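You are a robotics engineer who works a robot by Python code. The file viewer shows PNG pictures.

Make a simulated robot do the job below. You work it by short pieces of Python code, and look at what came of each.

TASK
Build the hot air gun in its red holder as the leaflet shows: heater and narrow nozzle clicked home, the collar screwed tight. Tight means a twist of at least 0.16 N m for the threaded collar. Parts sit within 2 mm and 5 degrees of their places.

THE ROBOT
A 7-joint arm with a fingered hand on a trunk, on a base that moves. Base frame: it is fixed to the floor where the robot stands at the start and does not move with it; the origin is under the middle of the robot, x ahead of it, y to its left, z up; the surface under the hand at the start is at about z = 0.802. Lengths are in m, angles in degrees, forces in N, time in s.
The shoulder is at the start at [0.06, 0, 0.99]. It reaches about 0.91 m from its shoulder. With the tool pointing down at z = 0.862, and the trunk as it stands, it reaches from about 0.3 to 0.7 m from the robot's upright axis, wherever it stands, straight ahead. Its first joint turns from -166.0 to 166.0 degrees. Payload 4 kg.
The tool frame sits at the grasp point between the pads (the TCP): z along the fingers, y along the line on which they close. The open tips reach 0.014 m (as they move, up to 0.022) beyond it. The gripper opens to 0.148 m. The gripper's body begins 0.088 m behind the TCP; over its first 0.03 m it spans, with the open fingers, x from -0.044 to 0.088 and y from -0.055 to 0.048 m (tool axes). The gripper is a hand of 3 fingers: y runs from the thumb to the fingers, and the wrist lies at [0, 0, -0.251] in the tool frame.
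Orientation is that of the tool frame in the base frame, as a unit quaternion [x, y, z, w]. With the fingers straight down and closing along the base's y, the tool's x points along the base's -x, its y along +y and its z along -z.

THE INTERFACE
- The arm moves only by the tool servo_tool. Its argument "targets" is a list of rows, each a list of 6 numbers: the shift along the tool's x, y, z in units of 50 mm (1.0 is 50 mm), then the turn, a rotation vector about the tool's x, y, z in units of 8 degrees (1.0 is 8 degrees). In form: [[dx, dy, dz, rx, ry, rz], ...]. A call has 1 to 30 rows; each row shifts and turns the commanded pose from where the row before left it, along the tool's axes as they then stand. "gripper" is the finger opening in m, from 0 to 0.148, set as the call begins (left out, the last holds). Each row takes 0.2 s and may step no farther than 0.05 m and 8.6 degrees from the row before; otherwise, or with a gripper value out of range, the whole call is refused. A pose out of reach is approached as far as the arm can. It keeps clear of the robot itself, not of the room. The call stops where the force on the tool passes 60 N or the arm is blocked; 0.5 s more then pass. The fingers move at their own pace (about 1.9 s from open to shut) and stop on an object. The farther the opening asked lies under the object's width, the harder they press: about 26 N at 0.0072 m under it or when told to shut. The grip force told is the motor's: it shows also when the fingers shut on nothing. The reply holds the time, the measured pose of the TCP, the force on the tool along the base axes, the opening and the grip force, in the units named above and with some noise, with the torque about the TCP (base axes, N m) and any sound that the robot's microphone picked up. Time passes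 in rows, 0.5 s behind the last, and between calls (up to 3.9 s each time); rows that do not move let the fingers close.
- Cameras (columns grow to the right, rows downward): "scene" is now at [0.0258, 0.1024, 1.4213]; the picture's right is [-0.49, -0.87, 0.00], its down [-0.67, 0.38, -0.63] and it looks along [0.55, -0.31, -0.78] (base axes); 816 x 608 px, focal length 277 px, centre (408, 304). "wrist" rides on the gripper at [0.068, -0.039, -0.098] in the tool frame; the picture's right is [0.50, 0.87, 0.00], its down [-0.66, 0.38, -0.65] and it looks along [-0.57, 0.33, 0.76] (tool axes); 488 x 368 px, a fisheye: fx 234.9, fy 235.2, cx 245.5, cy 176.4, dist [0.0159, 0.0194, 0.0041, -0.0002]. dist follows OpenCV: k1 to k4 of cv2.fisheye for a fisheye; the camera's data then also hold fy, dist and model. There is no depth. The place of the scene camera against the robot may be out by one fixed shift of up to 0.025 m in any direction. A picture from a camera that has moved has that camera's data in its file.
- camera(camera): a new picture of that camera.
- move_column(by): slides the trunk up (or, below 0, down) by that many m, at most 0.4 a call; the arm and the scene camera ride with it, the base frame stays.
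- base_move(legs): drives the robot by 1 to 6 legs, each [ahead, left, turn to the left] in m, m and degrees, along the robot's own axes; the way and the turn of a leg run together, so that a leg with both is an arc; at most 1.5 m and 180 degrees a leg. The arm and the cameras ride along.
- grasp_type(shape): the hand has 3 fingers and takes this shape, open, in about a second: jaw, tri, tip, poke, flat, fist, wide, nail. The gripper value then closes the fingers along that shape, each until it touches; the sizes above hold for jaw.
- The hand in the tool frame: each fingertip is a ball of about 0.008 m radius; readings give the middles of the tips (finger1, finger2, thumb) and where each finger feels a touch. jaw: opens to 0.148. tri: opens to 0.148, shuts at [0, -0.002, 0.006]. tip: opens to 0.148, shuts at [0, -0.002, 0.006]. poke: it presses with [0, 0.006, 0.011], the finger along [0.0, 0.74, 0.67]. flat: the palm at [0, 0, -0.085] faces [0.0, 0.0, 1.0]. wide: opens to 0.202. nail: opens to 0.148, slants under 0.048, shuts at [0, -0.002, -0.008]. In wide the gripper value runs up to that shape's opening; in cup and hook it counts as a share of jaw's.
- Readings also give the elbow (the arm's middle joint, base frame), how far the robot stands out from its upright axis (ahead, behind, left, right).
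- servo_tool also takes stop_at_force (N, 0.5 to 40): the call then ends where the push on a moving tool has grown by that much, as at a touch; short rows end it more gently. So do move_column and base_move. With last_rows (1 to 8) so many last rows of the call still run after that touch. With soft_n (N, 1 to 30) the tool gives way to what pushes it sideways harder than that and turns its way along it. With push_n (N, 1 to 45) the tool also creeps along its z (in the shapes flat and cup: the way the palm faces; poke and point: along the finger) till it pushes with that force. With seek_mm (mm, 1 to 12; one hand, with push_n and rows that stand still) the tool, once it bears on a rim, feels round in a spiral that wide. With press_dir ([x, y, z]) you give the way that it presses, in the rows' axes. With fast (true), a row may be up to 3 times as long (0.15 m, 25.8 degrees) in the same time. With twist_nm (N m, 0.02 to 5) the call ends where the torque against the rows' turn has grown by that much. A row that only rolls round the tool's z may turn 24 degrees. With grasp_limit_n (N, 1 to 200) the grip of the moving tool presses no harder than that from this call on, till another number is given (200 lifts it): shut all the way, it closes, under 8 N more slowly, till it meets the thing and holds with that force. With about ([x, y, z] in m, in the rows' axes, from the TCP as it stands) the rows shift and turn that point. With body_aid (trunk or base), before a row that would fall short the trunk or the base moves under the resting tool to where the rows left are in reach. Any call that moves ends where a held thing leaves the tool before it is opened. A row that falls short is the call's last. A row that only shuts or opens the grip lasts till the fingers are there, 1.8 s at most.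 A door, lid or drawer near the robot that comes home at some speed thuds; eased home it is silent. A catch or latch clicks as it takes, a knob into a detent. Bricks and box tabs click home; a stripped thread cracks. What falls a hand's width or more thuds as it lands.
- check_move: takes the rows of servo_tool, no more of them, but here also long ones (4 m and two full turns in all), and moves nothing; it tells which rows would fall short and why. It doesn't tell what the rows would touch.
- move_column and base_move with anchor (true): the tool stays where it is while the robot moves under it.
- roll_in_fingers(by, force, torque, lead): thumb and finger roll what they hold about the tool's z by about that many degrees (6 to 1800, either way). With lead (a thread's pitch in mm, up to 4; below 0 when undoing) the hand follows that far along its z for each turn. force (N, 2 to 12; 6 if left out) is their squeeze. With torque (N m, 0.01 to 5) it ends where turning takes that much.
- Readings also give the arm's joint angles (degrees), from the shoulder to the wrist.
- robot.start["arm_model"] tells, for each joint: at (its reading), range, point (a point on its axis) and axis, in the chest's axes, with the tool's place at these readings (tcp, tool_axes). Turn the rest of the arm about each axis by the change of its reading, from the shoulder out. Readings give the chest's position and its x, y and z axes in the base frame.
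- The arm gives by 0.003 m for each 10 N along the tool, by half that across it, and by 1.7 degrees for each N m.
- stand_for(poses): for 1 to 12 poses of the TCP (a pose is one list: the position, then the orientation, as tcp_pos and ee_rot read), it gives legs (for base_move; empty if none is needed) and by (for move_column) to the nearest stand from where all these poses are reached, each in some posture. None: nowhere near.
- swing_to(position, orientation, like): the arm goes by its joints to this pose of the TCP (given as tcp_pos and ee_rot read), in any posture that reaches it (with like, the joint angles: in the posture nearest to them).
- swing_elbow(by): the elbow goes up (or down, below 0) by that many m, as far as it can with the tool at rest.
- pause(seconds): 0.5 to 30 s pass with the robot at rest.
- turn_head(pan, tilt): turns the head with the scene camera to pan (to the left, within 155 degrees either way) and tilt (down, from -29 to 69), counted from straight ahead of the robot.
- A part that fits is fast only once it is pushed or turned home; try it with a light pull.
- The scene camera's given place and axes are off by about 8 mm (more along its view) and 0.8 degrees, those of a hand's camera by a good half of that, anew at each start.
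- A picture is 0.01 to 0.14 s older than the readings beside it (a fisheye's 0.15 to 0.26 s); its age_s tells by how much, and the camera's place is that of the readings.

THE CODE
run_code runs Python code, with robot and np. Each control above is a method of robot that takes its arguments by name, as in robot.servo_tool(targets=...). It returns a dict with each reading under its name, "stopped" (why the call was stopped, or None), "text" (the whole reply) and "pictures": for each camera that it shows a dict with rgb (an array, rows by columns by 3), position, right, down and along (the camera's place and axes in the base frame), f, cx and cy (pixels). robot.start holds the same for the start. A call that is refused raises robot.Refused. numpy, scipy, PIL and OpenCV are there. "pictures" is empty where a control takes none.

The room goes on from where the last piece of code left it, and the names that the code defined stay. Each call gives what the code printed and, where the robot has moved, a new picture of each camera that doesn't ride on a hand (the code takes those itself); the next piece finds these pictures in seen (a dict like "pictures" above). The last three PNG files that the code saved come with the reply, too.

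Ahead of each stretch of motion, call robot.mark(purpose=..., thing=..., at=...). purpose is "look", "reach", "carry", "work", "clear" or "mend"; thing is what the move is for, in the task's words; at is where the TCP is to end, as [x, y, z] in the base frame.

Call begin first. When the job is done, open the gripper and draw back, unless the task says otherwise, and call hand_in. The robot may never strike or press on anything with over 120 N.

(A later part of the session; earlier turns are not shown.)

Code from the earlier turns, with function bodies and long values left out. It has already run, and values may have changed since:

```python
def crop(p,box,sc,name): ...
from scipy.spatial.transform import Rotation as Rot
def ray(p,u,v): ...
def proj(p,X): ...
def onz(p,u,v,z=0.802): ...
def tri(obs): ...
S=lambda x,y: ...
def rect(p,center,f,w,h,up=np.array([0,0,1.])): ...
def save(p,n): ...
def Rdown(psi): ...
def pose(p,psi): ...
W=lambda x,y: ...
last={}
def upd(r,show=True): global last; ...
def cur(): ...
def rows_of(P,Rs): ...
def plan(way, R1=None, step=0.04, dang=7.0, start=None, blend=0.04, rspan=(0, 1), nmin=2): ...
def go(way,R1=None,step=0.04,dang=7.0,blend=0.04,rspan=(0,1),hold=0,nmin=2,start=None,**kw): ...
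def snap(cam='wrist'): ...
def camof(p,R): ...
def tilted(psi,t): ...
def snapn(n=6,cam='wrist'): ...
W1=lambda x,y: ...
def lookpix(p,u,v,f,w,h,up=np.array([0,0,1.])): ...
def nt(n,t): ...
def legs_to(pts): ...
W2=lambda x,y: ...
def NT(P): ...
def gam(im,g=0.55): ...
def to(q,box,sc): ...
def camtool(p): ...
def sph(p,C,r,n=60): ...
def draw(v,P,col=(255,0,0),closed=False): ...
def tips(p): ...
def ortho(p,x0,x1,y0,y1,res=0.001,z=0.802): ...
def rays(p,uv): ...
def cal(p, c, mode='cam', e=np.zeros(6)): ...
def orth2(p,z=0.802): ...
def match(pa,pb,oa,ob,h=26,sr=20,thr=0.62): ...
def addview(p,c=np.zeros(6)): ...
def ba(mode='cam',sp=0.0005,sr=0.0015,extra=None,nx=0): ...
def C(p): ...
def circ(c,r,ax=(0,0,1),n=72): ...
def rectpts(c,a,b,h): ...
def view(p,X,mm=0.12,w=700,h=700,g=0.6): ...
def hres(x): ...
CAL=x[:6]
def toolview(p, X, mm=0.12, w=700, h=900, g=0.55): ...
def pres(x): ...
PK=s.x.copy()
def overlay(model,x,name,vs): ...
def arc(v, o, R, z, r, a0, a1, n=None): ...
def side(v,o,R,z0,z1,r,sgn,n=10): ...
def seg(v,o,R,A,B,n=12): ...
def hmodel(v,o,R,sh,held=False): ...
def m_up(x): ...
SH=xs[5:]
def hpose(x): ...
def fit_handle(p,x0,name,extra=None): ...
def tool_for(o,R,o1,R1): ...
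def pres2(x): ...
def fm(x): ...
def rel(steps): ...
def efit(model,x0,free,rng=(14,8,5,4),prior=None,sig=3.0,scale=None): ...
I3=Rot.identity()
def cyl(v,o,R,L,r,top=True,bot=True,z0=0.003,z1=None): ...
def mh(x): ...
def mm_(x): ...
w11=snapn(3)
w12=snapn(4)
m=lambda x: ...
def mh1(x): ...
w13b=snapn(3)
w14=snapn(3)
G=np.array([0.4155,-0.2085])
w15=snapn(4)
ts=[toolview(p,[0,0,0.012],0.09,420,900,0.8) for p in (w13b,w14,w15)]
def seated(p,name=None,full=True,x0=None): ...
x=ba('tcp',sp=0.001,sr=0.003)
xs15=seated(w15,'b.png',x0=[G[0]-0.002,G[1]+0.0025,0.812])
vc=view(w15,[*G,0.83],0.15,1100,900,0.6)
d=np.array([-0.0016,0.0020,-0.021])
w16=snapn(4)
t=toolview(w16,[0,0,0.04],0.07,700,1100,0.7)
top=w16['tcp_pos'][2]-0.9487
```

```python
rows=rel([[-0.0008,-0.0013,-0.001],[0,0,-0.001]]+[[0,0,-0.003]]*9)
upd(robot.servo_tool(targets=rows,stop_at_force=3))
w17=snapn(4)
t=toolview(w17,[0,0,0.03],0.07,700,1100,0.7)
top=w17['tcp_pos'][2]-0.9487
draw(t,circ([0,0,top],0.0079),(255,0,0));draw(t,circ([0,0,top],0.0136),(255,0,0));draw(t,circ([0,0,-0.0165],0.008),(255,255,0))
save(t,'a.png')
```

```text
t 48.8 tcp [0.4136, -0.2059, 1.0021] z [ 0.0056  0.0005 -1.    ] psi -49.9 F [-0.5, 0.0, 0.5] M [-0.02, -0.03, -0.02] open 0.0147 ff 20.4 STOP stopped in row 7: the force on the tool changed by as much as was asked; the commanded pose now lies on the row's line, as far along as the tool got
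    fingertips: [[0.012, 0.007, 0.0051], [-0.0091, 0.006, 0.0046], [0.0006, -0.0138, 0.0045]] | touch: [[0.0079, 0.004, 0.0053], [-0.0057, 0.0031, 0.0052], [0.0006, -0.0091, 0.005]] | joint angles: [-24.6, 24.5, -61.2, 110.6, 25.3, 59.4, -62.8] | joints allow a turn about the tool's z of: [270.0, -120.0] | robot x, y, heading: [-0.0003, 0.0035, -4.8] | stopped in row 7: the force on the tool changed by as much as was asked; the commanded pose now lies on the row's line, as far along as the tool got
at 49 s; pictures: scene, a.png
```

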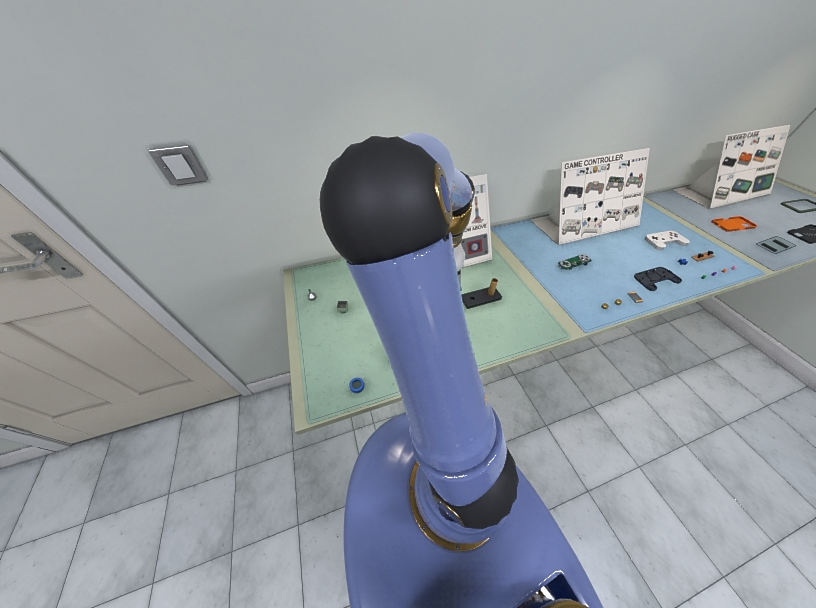

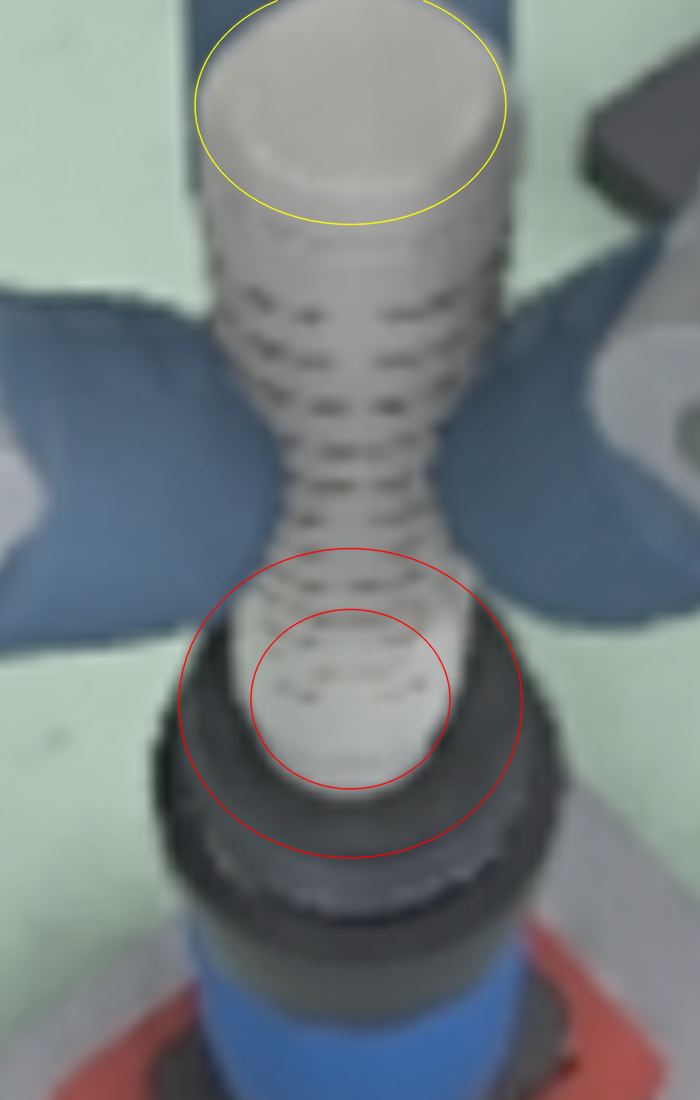

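```python
xs17=seated(w17,'b.png',full=False,x0=[0.4136,-0.2057,0.812])
ims=[]
for p in (w16,w17):
    t=toolview(p,[0,0,0.055],0.05,750,900,0.6); ims.append(t['rgb'])
    for z,r in ((0.054,0.007),): draw(t,circ([0,0,z],r),(255,255,0))
save(np.hstack(ims),'a.png')
```

```text
handle [ 0.4136 -0.2064  0.8133] rms 1.81 [0.0002 0.0003 0.0012] axis-tcp [-0.     -0.0005] top-tcp -0.0523
at 49 s; pictures: b.png, a.png
```

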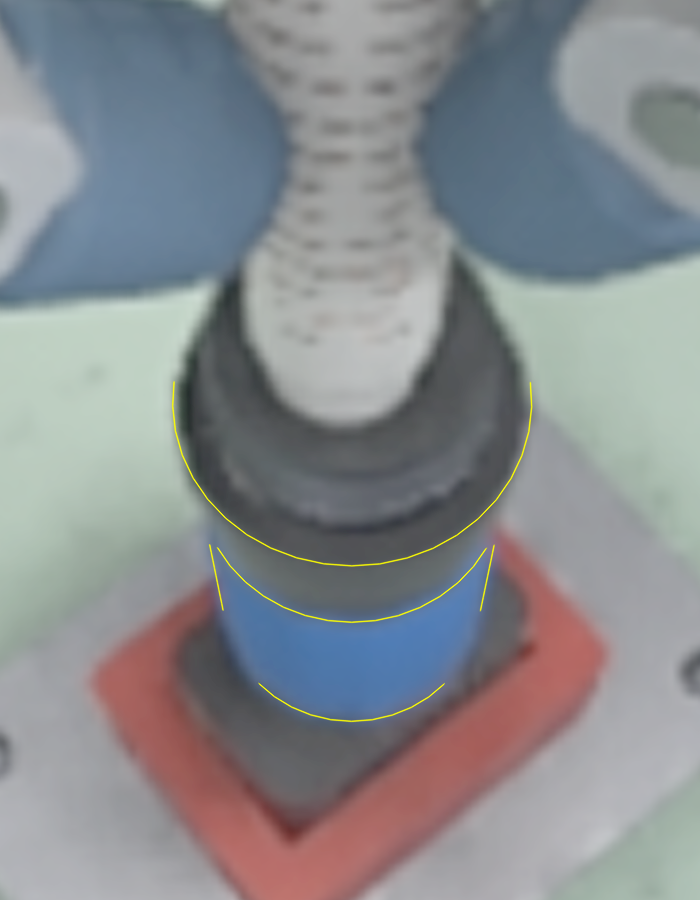

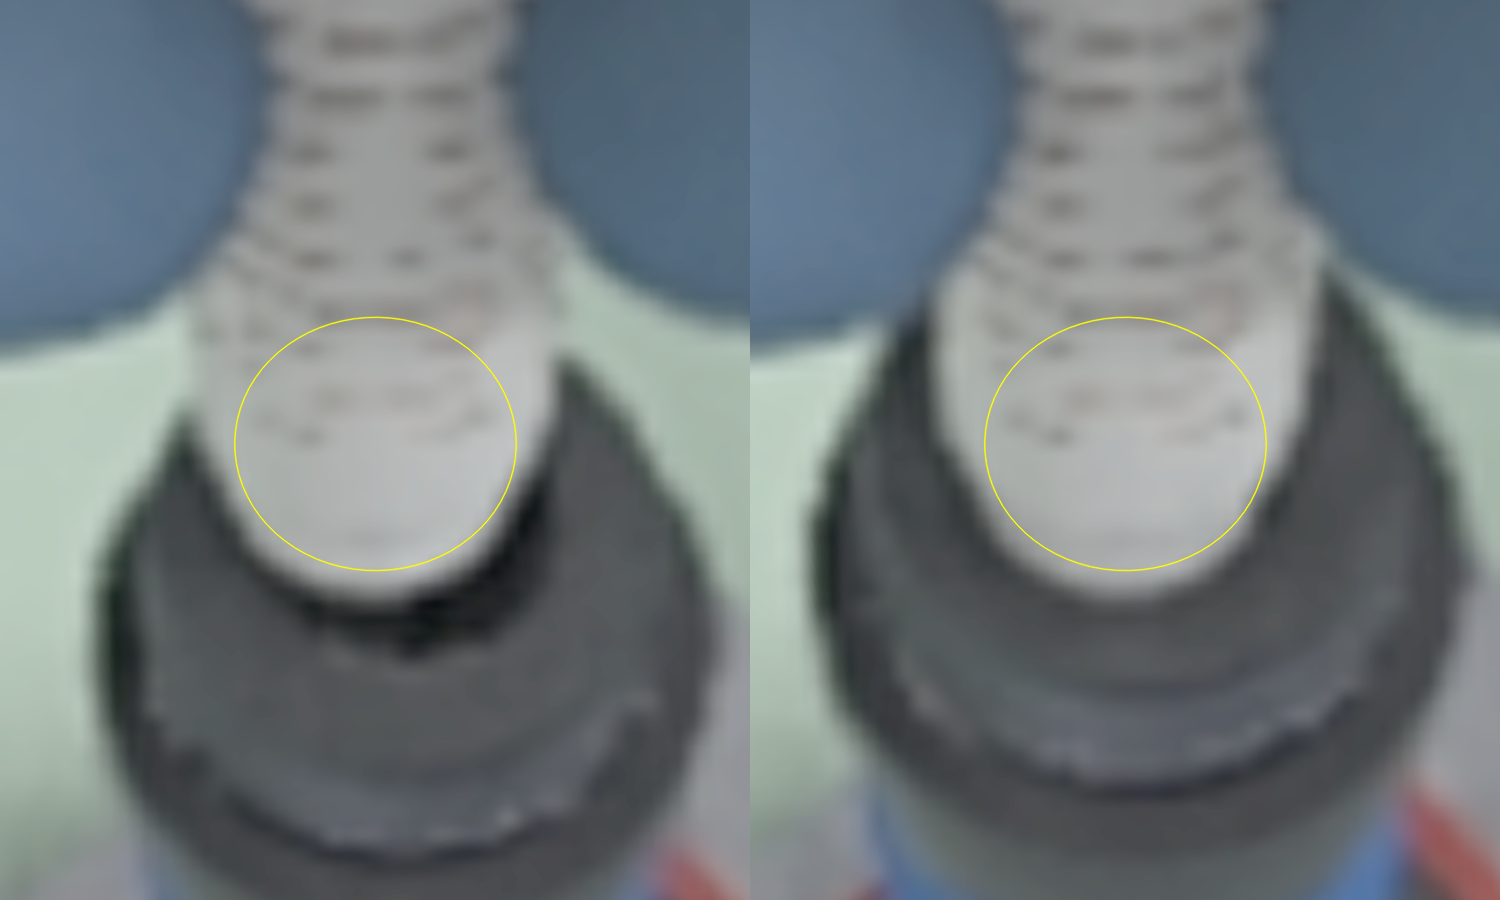

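```python
def dirs(psi):
    a=np.radians(psi); return np.array([np.cos(a),np.sin(a),0]),np.array([np.sin(a),-np.cos(a),0])   # away from camera, picture's right
aw,ri=dirs(-50)
def tiltR(psi,t_aw,t_ri):
    aw,ri=dirs(psi); v=t_aw*aw+t_ri*ri   # the lower end moves this way
    return Rot.from_rotvec(np.cross([0,0,-1.],v),degrees=True)
p,R=cur(); D=tiltR(-50,2.2,0.4); gp=p+[0,0,-0.005]
pa=gp+D.apply(p-gp)+0.0003*ri+[0,0,0.001]; Ra=D*R
P=[p,(p+pa)/2+[0,0,0.0005],pa]+[pa-[0,0,z] for z in np.arange(0.002,0.025,0.003)]
Rs=[R,tiltR(-50,1.1,0.2)*R]+[Ra]*(len(P)-2)
upd(robot.servo_tool(targets=rows_of(P,Rs),stop_at_force=4))
w18=snapn(4)
t=toolview(w18,[0,0,0.03],0.07,700,1100,0.7);save(t,'a.png')
```

```text
t 50.5 tcp [0.4128, -0.206, 0.9989] z [ 0.0271 -0.0331 -0.9991] psi -49.8 F [0.0, 0.4, -1.7] M [-0.02, -0.04, 0.02] open 0.0145 ff 19.8 STOP stopped in row 6: the force on the tool changed by as much as was asked; the commanded pose now lies on the row's line, as far along as the tool got
    fingertips: [[0.012, 0.007, 0.0051], [-0.0091, 0.006, 0.0046], [0.0006, -0.0138, 0.0045]] | touch: [[0.0082, 0.0038, 0.005], [-0.006, 0.0025, 0.0051], [0.0009, -0.0088, 0.0047]] | joint angles: [-26.6, 23.4, -61.9, 112.9, 24.4, 55.6, -61.8] | joints allow a turn about the tool's z of: [270.0, -130.0] | robot x, y, heading: [-0.0003, 0.0035, -4.8] | stopped in row 6: the force on the tool changed by as much as was asked; the commanded pose now lies on the row's line, as far along as the tool got
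at 51 s; pictures: scene, a.png
```

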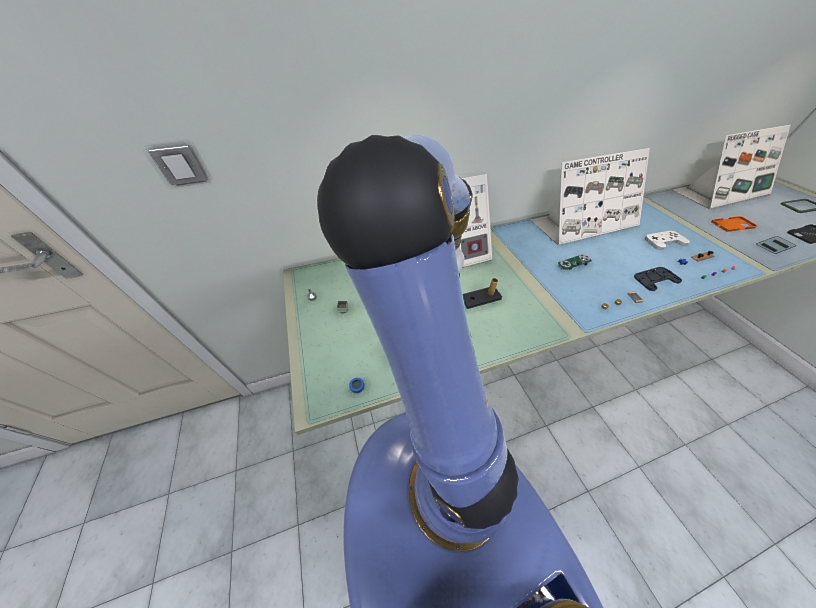

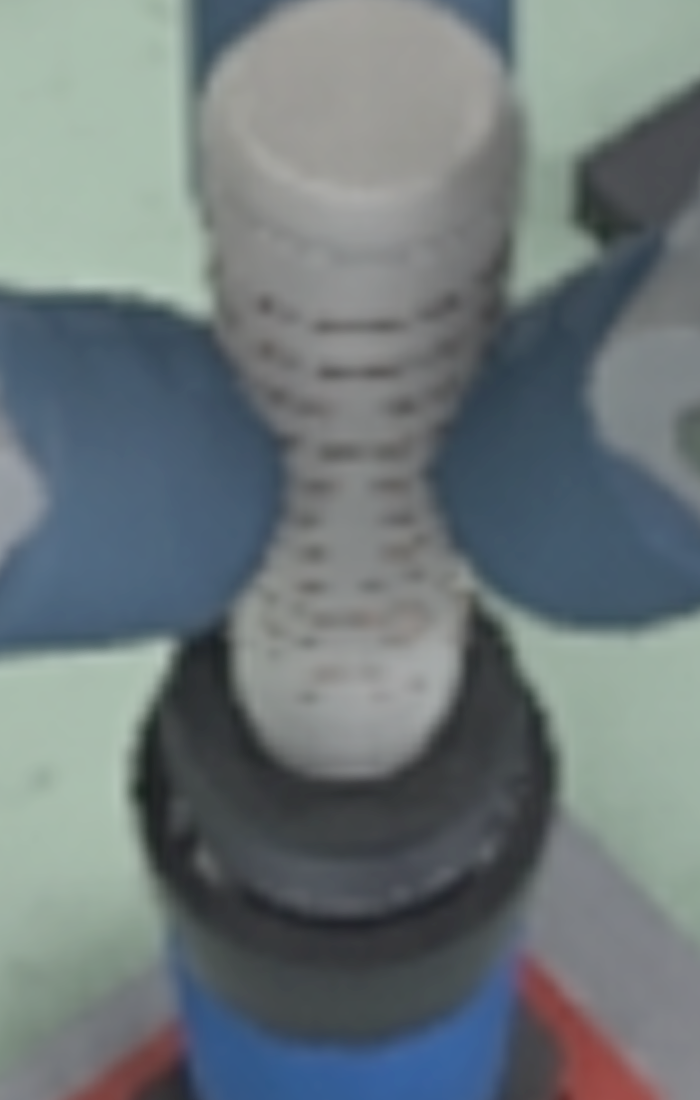

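```python
robot.mark(purpose='work',thing='heater clicked home in the handle',at=[0.413,-0.206,0.988])
def downdir(): return [float(x) for x in cur()[1].inv().apply([0,0,-1.])]
upd(robot.servo_tool(targets=[[0]*6]*8,push_n=14,press_dir=downdir(),grasp_limit_n=200))
w19=snapn(4)
t=toolview(w19,[0,0,0.03],0.07,700,1100,0.7);save(t,'a.png')
```

```text
t 52.4 tcp [0.4126, -0.2073, 0.9921] z [ 0.0301 -0.0356 -0.9989] psi -49.9 F [-0.1, 0.4, 9.8] M [-0.02, 0.01, -0.01] open 0.0151 ff 26.0 STOP None
    mean force: [-0.27, -0.05, 9.04] | fingertips: [[0.012, 0.007, 0.0051], [-0.0091, 0.006, 0.0046], [0.0006, -0.0131, 0.0048]] | touch: [[0.0084, 0.0035, 0.0054], [-0.0063, 0.0028, 0.0043], [0.0006, -0.0089, 0.0028]] | joint angles: [-25.8, 24.0, -61.1, 113.3, 25.1, 54.6, -62.3] | joints allow a turn about the tool's z of: [270.0, -130.0] | robot x, y, heading: [-0.0003, 0.0035, -4.8] | heard: snap
at 52 s; pictures: scene, a.png
```

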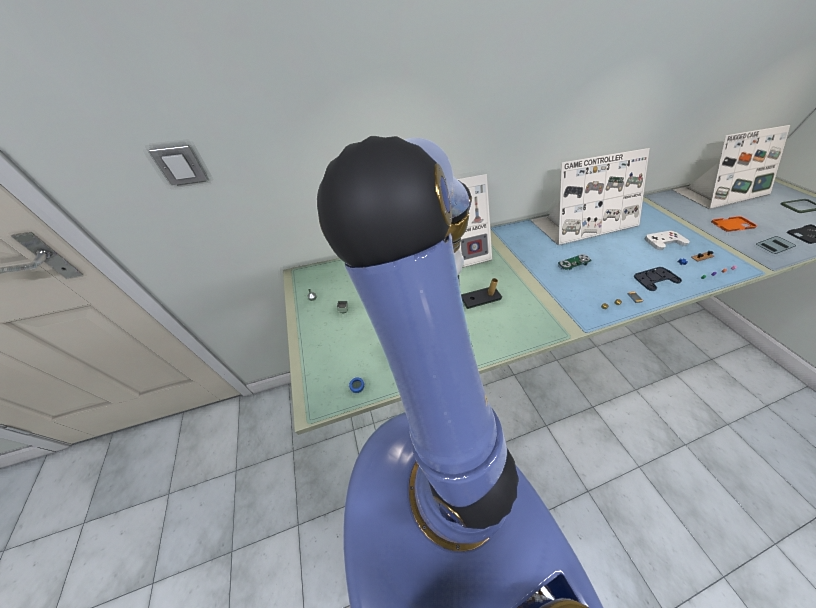

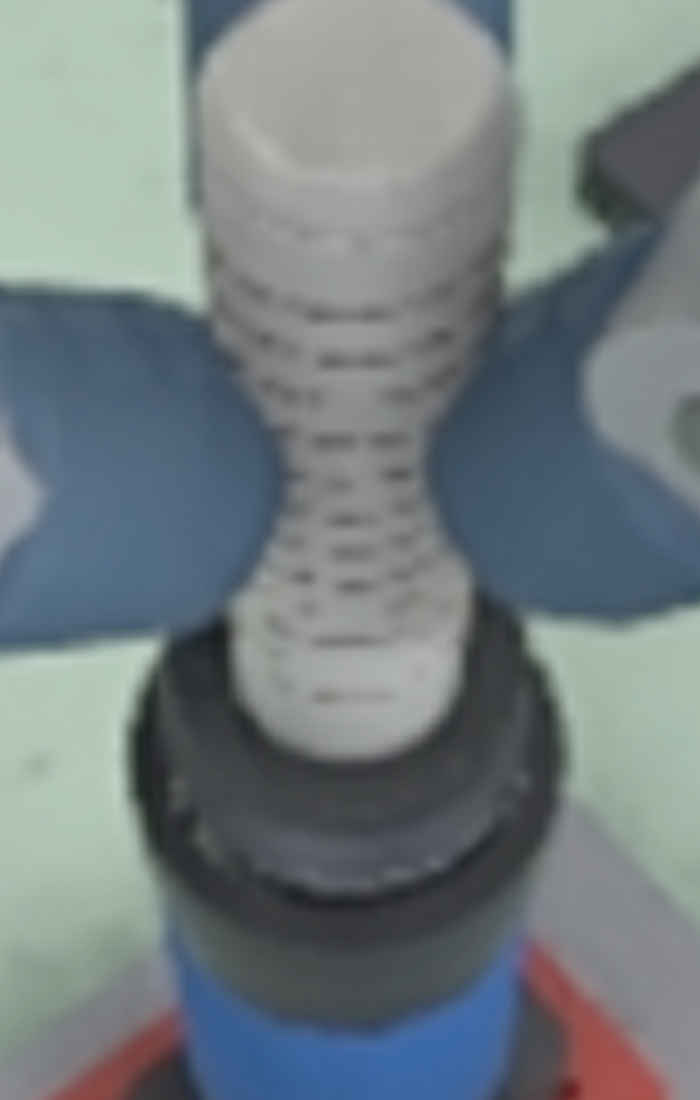

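```python
upd(robot.servo_tool(targets=rel([[0,0,0.003],[0,0,0.0025],[0,0,0.002]]+[[0,0,0]]*3)))
w20=snapn(4)
ts=[toolview(p,[0,0,0.05],0.09,600,1100,0.7) for p in (w19,w20)];save(np.hstack([t['rgb'] for t in ts]),'a.png')
```

```text
t 53.6 tcp [0.4132, -0.2065, 0.9953] z [ 0.0286 -0.0344 -0.999 ] psi -49.8 F [-0.3, 0.1, -0.7] M [0.01, 0.02, 0.02] open 0.015 ff 26.2 STOP None
    mean force: [-0.15, 0.21, -1.57] | fingertips: [[0.012, 0.007, 0.0051], [-0.0091, 0.006, 0.0046], [0.0002, -0.0146, 0.0054]] | touch: [[0.0077, 0.0048, 0.0051], [-0.0063, 0.0035, 0.0048], [0.0008, -0.0095, 0.0045]] | joint angles: [-26.1, 23.6, -61.3, 113.1, 24.6, 55.1, -62.0] | joints allow a turn about the tool's z of: [270.0, -130.0] | robot x, y, heading: [-0.0003, 0.0035, -4.8]
at 54 s; pictures: scene, a.png
```

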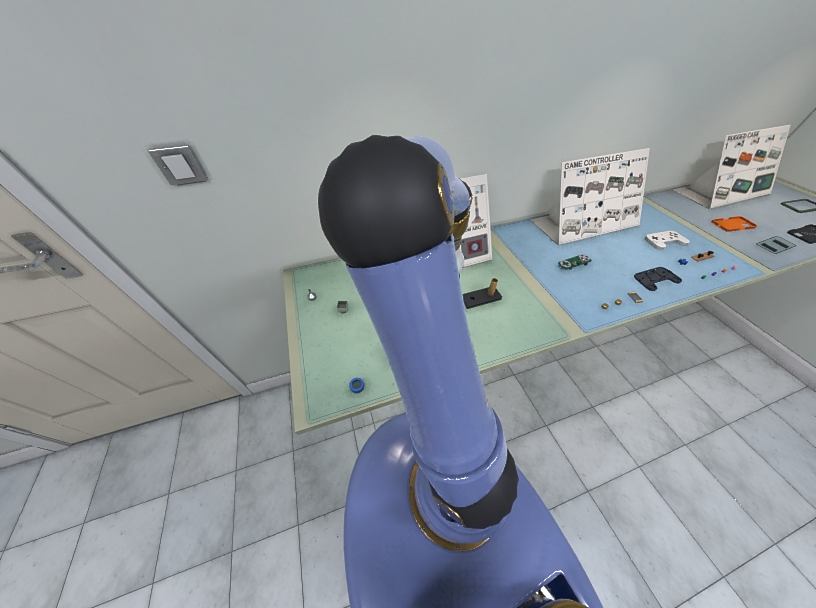

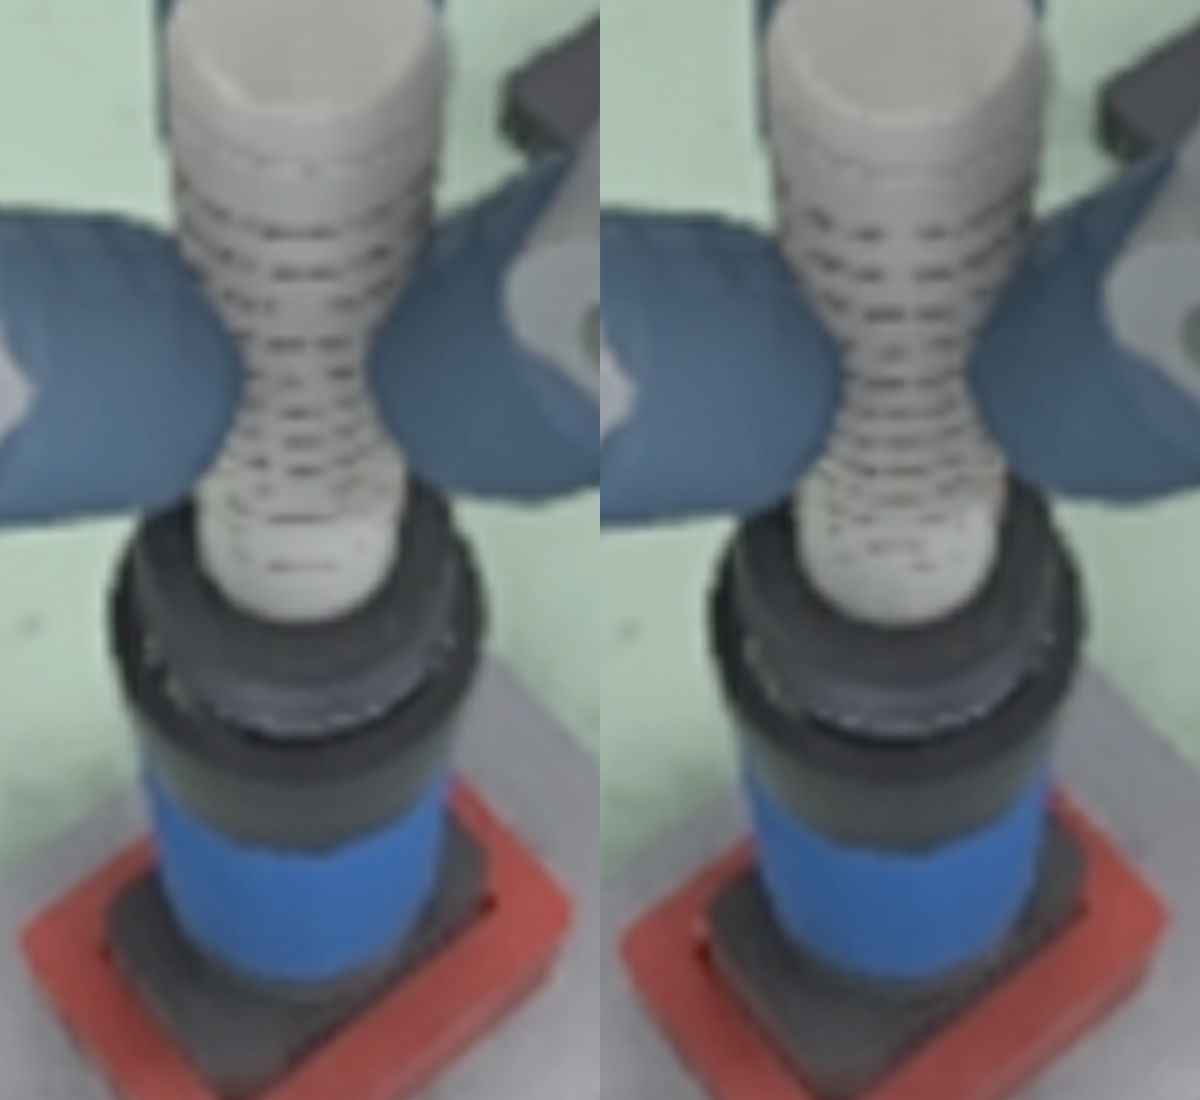

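```python
upd(robot.servo_tool(targets=rel([[0,0,-0.002],[0,0,-0.002],[0,0,-0.001]])))
robot.mark(purpose='clear',thing='heater',at=[0.413,-0.206,1.045])
upd(robot.servo_tool(targets=[[0]*6],gripper=0.04))
w21=snapn(4)
p,_=cur()
MI=np.array([0.4508,-0.461])
robot.mark(purpose='reach',thing='brown sleeve',at=[*MI,0.862])
go([[p[0],p[1],1.05],[0.435,-0.34,1.03],[*MI,0.94],[*MI,0.905]],Rdown(-50),step=0.032,blend=0.035,hold=2)
w22=snapn(4)
crop(w22,(0,0,488,368),2,'b.png')
xs21=seated(w21,None,full=False,x0=[0.4136,-0.2064,0.812])
save(np.hstack([view(w21,[0.4136,-0.2064,0.95],0.12,600,1000,0.7)['rgb'],view(w22,[*MI,0.85],0.1,700,1000,0.8)['rgb']]),'a.png')
```

```text
t 54.5 tcp [0.4127, -0.2064, 0.9918] z [ 0.0286 -0.0344 -0.999 ] psi -49.8 F [-0.4, -0.1, 5.1] M [0.0, 0.0, 0.02] open 0.0151 ff 25.9 STOP None
    fingertips: [[0.012, 0.007, 0.0051], [-0.0091, 0.006, 0.0046], [0.0001, -0.0133, 0.0058]] | touch: [[0.0075, 0.0041, 0.0051], [-0.005, 0.0024, 0.0057], [0.001, -0.0092, 0.0043]] | joint angles: [-25.8, 23.7, -61.0, 113.5, 24.9, 54.5, -62.2] | joints allow a turn about the tool's z of: [270.0, -130.0] | robot x, y, heading: [-0.0003, 0.0035, -4.8]
t 56.3 tcp [0.4128, -0.2064, 0.9915] z [ 0.0286 -0.0344 -0.999 ] psi -49.8 F [0.7, 0.1, 0.2] M [0.02, 0.01, 0.03] open 0.0406 ff 0.1 STOP None
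    mean force: [0.14, -0.21, 1.09] | fingertips: [[0.0238, 0.0143, 0.006], [-0.024, 0.0141, 0.006], [0.0003, -0.0273, 0.007]] | joint angles: [-25.8, 23.7, -61.0, 113.5, 24.8, 54.6, -62.2] | joints allow a turn about the tool's z of: [270.0, -130.0] | robot x, y, heading: [-0.0003, 0.0035, -4.8]
t 59.6 tcp [0.4487, -0.4625, 0.9043] z [-0.0067 -0.0048 -1.    ] psi -50.0 F [0.0, -0.2, -0.8] M [0.02, 0.01, -0.01] open 0.0411 ff 0.0 STOP None
    mean force: [-0.09, 0.34, 0.23] | fingertips: [[0.0238, 0.0143, 0.006], [-0.024, 0.0141, 0.006], [0.0003, -0.0273, 0.007]] | joint angles: [23.5, 60.7, -45.3, 62.2, 40.4, 71.4, -79.6] | joints allow a turn about the tool's z of: [260.0, -130.0] | robot x, y, heading: [-0.0003, 0.0035, -4.8]
handle [ 0.4139 -0.2069  0.812 ] rms 1.65 [0.0003 0.0003 0.0011] axis-tcp [ 0.0011 -0.0005] top-tcp -0.0430
at 60 s; pictures: scene, b.png, a.png
```

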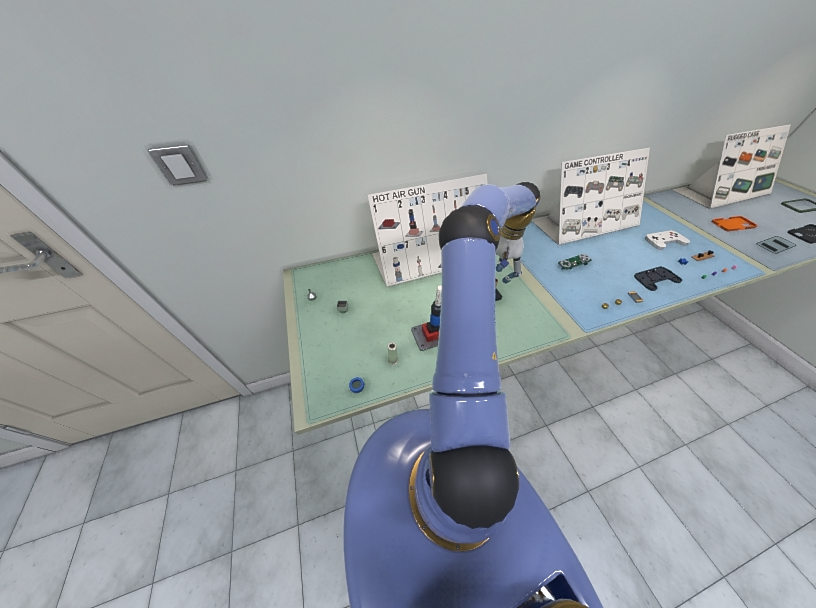

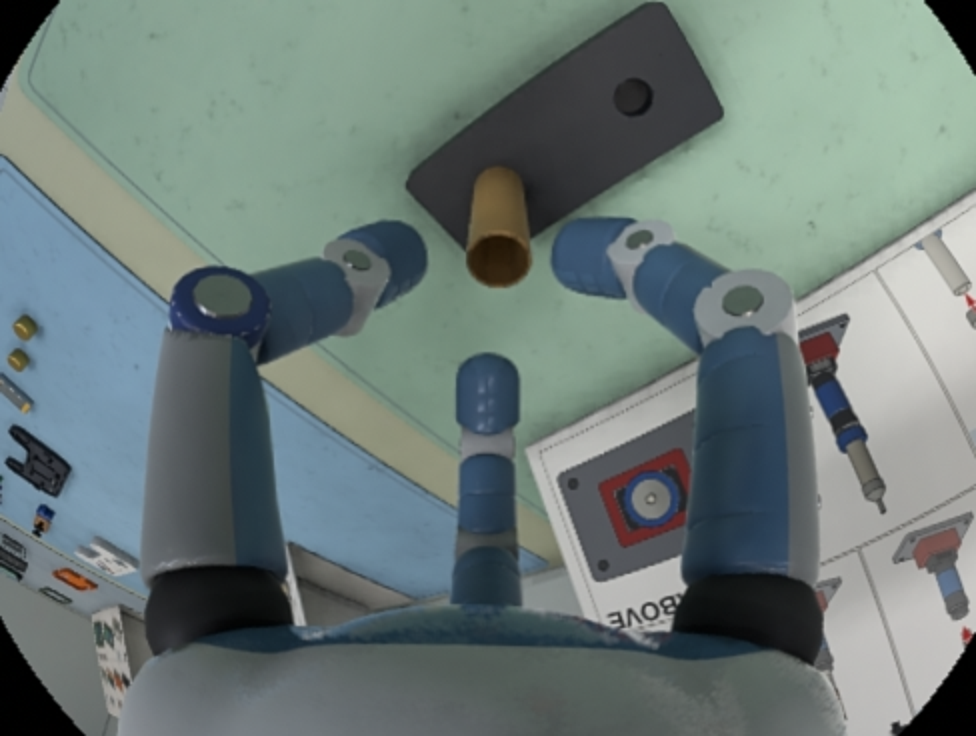

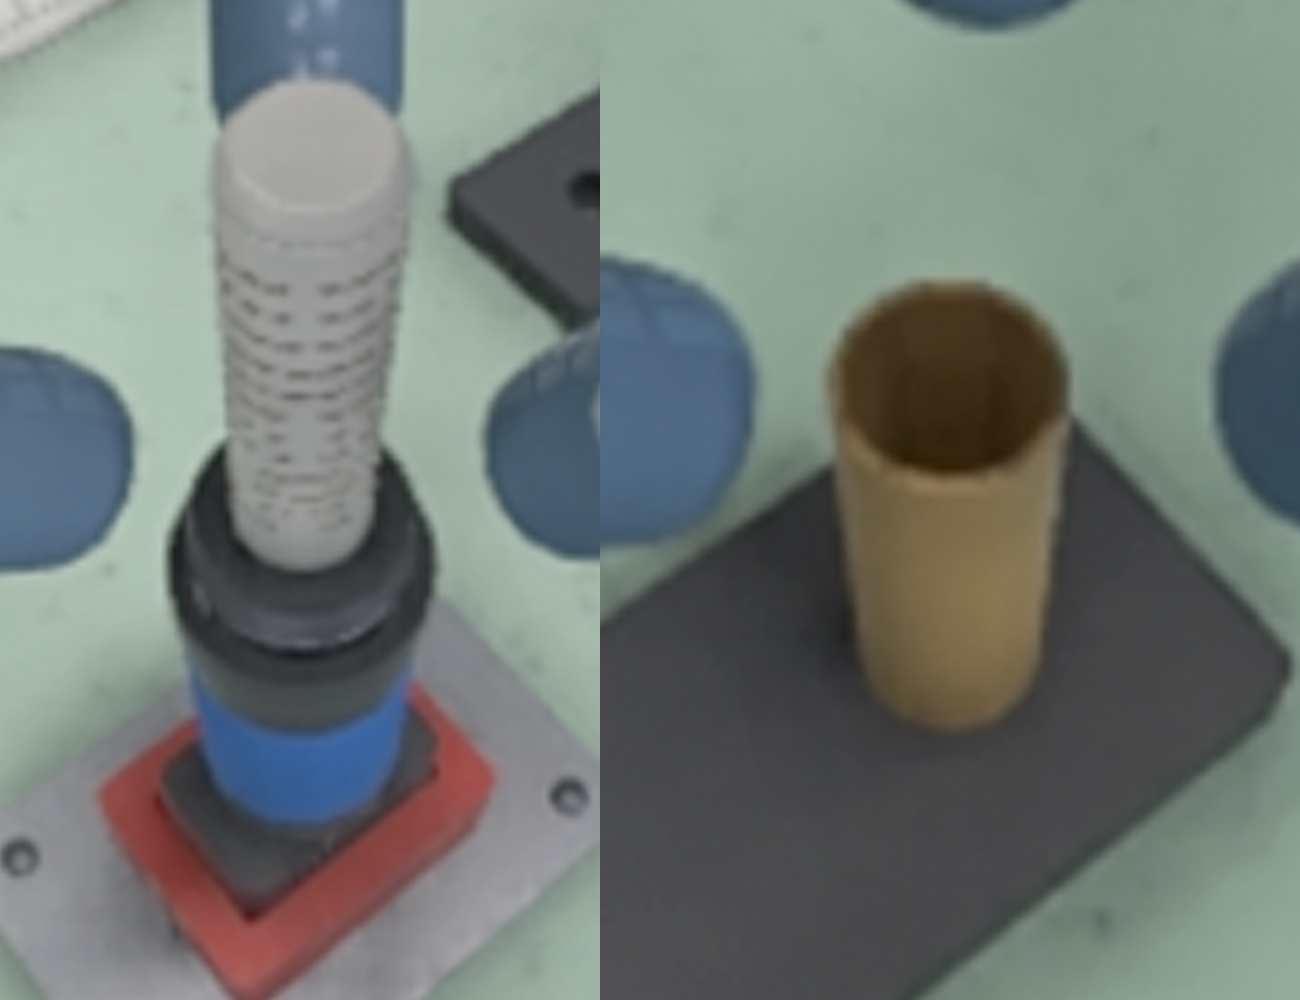

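```python
def tubem(v,o,R,L,ro,rin,z0=0.003,z1=None,spans=None,bot=True):
    m=[arc(v,o,R,L,rin,-100,100),arc(v,o,R,L,ro,115,245)]
    for a,b in (spans or [(z0,z1 or L-0.003)]): m+=[side(v,o,R,a,b,ro,1),side(v,o,R,a,b,ro,-1)]
    if bot: m+=[arc(v,o,R,0,ro,-70,70)]
    return m
u22=view(w22,[*MI,0.85],0.1,700,900,0.8);u12=view(w12,[*MI,0.85],0.1,600,900,0.8)
def m2(x): return tubem(u22,np.array(x[:3]),I3,x[3]-x[2],x[4],x[5])+tubem(u12,np.array(x[:3])+[x[6],x[7],0],I3,x[3]-x[2],x[4],x[5],spans=[(0.045,0.057)],bot=False)
xm=efit(m2,[0.451,-0.461,0.815,0.875,0.0102,0.009,0,0],range(8),rng=(22,14,8,5),prior=lambda x:[(x[3]-0.875)/0.0015,(x[2]-0.815)/0.0015,x[6]/0.0015,x[7]/0.0015]);print(xm,efit.rms,efit.sd)
overlay(m2,xm,'a.png',[u22,u12]); print('axis-tcp',xm[:2]-cur()[0][:2])
```

```text
[ 0.4498 -0.4597  0.814   0.8767  0.0102  0.0092  0.     -0.0003] 1.458254082289596 [0.0003 0.0004 0.0012 0.0009 0.0001 0.0001 0.0002 0.0004]
axis-tcp [0.0011 0.0028]
at 60 s; pictures: a.png
```

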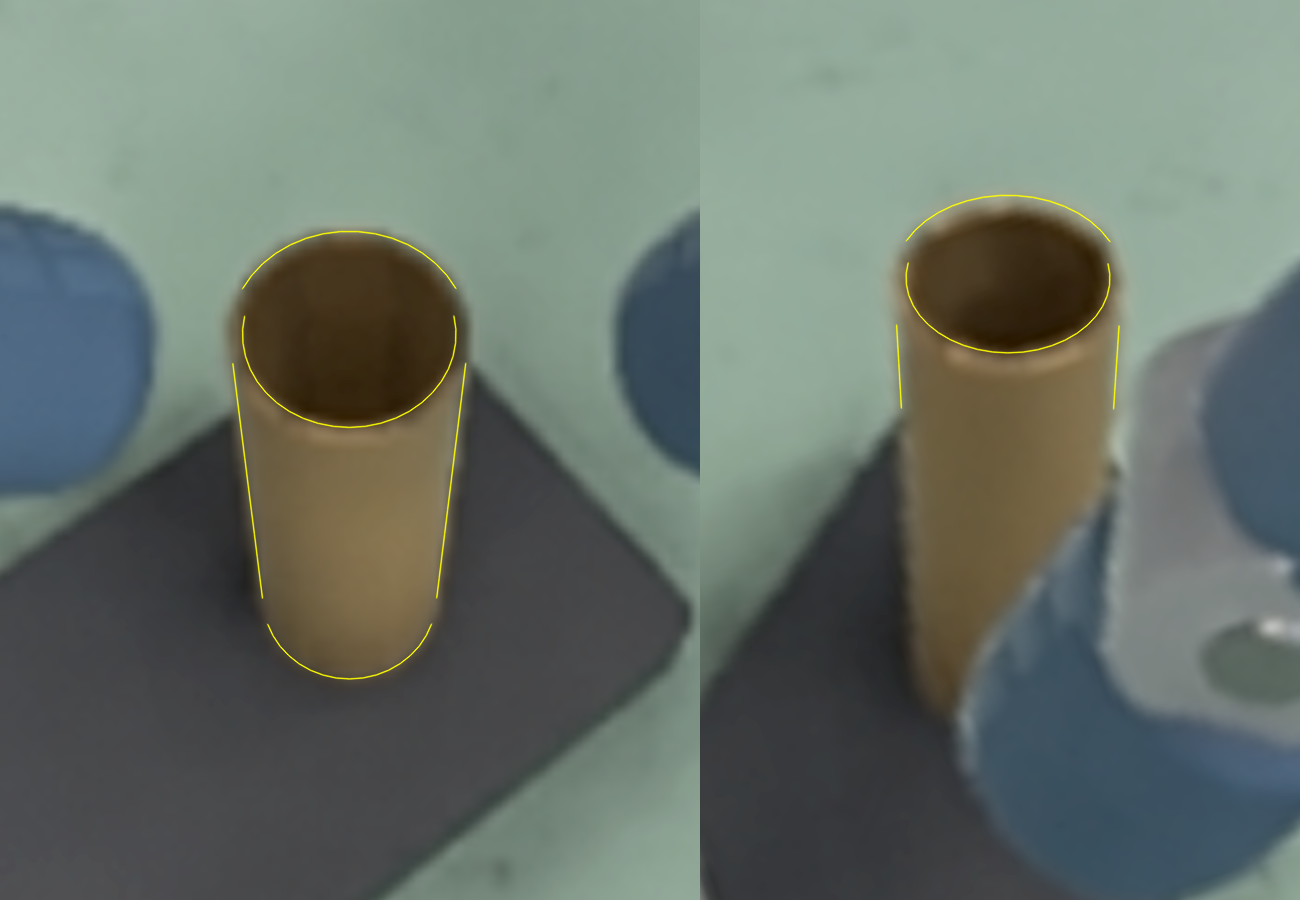

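```python
go([[0.4499,-0.4598,0.885],[0.4499,-0.4598,0.861]],Rdown(-50),step=0.015,gripper=0.034,blend=0.02,hold=2,grasp_limit_n=6)
w23=snapn(4)
u23=view(w23,[*MI,0.85],0.1,700,900,0.8)
def m2(x): return tubem(u23,np.array(x[:3]),I3,x[3]-x[2],x[4],x[5])
xm3=efit(m2,xm[:6],range(6),rng=(22,14,8,5),prior=lambda x:[(x[3]-0.876)/0.001,(x[2]-0.814)/0.001,(x[4]-0.0102)/0.0001]);print(xm3,efit.rms,efit.sd)
for T in tips(w23): draw(u23,sph(u23,T,0.008),(0,255,0))
overlay(m2,xm3,'a.png',[u23]); print('axis-tcp',xm3[:2]-cur()[0][:2],tips(w23).mean(0)-cur()[0])
```

```text
t 60.9 tcp [0.4503, -0.4581, 0.8611] z [-0.0015  0.0013 -1.    ] psi -50.0 F [-0.5, -0.2, 0.7] M [0.01, 0.02, 0.0] open 0.0326 ff 0.0 STOP None
    mean force: [0.07, -0.2, -0.5] | fingertips: [[0.0199, 0.0125, 0.0063], [-0.0208, 0.0121, 0.006], [0.0007, -0.0245, 0.0065]] | joint angles: [23.9, 63.6, -42.9, 64.0, 41.5, 66.9, -80.4] | joints allow a turn about the tool's z of: [260.0, -130.0] | robot x, y, heading: [-0.0003, 0.0035, -4.8]
[ 0.4502 -0.4583  0.8147  0.8757  0.0103  0.0082] 1.6207875717516227 [0.0003 0.0003 0.0008 0.0005 0.0001 0.0002]
axis-tcp [-0.0001 -0.0002] [ 0.     -0.0001 -0.0063]
at 61 s; pictures: scene, a.png
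```

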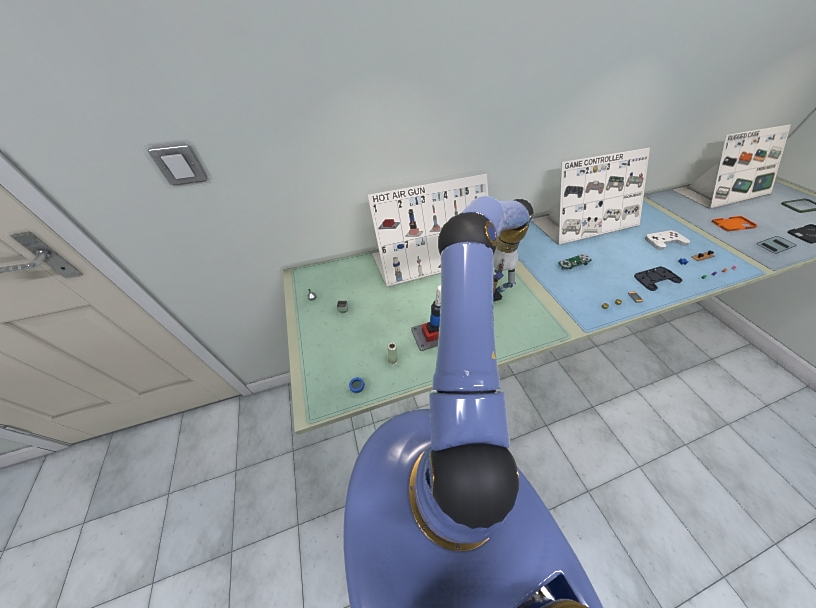

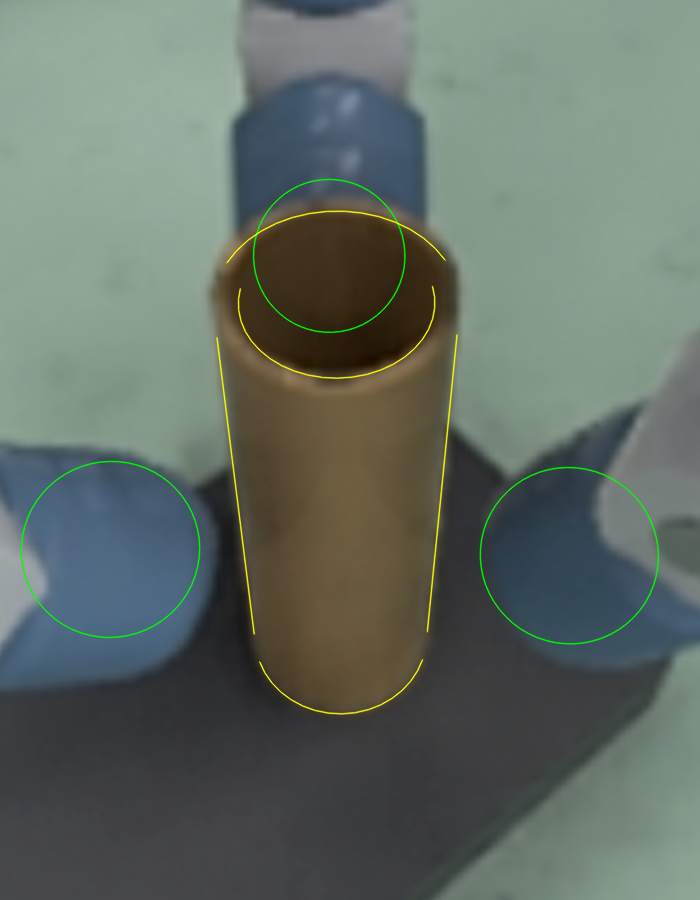

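```python
def tubem(v,o,R,L,ro,rin,z0=0.003,z1=None,spans=None,bot=True):
    m=[arc(v,o,R,L,rin,-110,110),arc(v,o,R,L,ro,115,245)]
    for a,b in (spans or [(z0,z1 or L-0.003)]): m+=[side(v,o,R,a,b,ro,1),side(v,o,R,a,b,ro,-1)]
    if bot: m+=[arc(v,o,R,0,ro,-70,70)]
    return m
u23=view(w23,[*MI,0.85],0.1,700,900,0.8)
xm3=efit(m2,[0.4502,-0.4583,0.8147,0.8772,0.0103,0.009],range(6),rng=(7,5,4),prior=lambda x:[(x[3]-0.877)/0.001,(x[2]-0.814)/0.001,(x[4]-0.0102)/0.0001]);print(xm3,efit.rms,efit.sd)
overlay(m2,xm3,'b.png',[u23])
upd(robot.servo_tool(targets=[[0]*6]*2,gripper=0.0,grasp_limit_n=6))
w24=snapn(3)
assert last['opening']>0.015
G=np.array([0.4138,-0.2068])
robot.mark(purpose='carry',thing='brown sleeve over the heater',at=[*G,0.997])
p,_=cur()
rows=rel([[0,0,0.004],[0,0,0.008],[0,0,0.012]])
pa=p+[0,0,0.024]
rows+=plan([[p[0],p[1],0.96],[0.43,-0.31,1.085],[*G,1.078]],Rdown(-50),step=0.034,blend=0.05,start=(pa,cur()[1]))+[[0]*6]*2
upd(robot.servo_tool(targets=rows))
w25=snapn(4)
ts=[toolview(p,[0,0,0.025],0.09,450,1000,0.8) for p in (w23,w24,w25)]
for t in ts:
    for z in (-0.016,0.0465): draw(t,circ([0,0,z],0.0102),(255,255,0))
save(np.hstack([t['rgb'] for t in ts]),'a.png')
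```

```text
[ 0.4503 -0.4584  0.8144  0.8773  0.0103  0.0091] 1.1848060024452418 [0.0003 0.0003 0.0008 0.0005 0.0001 0.0001]
t 62.4 tcp [0.4503, -0.458, 0.8609] z [-0.0015  0.0013 -1.    ] psi -50.0 F [-0.4, 0.6, 0.0] M [0.0, 0.04, 0.0] open 0.0152 ff 6.2 STOP None
    mean force: [0.19, -0.36, 0.33] | fingertips: [[0.014, 0.0079, 0.0057], [-0.0137, 0.0084, 0.0056], [0.0003, -0.0148, 0.0058]] | touch: [[0.0092, 0.0041, 0.0058], [-0.0084, 0.0061, 0.0064], [0.0006, -0.0088, 0.0058]] | joint angles: [23.9, 63.6, -42.9, 64.0, 41.5, 66.9, -80.4] | joints allow a turn about the tool's z of: [260.0, -130.0] | robot x, y, heading: [-0.0003, 0.0035, -4.8]
t 66.2 tcp [0.4153, -0.2068, 1.0793] z [ 0.0052  0.0061 -1.    ] psi -50.2 F [-0.3, -0.3, -0.5] M [0.01, -0.01, -0.02] open 0.0152 ff 5.8 STOP None
    mean force: [0.11, -0.02, -0.14] | fingertips: [[0.014, 0.0079, 0.0057], [-0.0137, 0.0084, 0.0056], [0.0003, -0.0148, 0.0058]] | touch: [[0.0097, 0.0051, 0.0057], [-0.0093, 0.0063, 0.0055], [-0.0001, -0.0083, 0.0063]] | joint angles: [-26.8, 17.7, -62.8, 102.3, 17.2, 70.3, -55.5] | joints allow a turn about the tool's z of: [270.0, -120.0] | robot x, y, heading: [-0.0003, 0.0035, -4.8]
at 66 s; pictures: scene, b.png, a.png
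```

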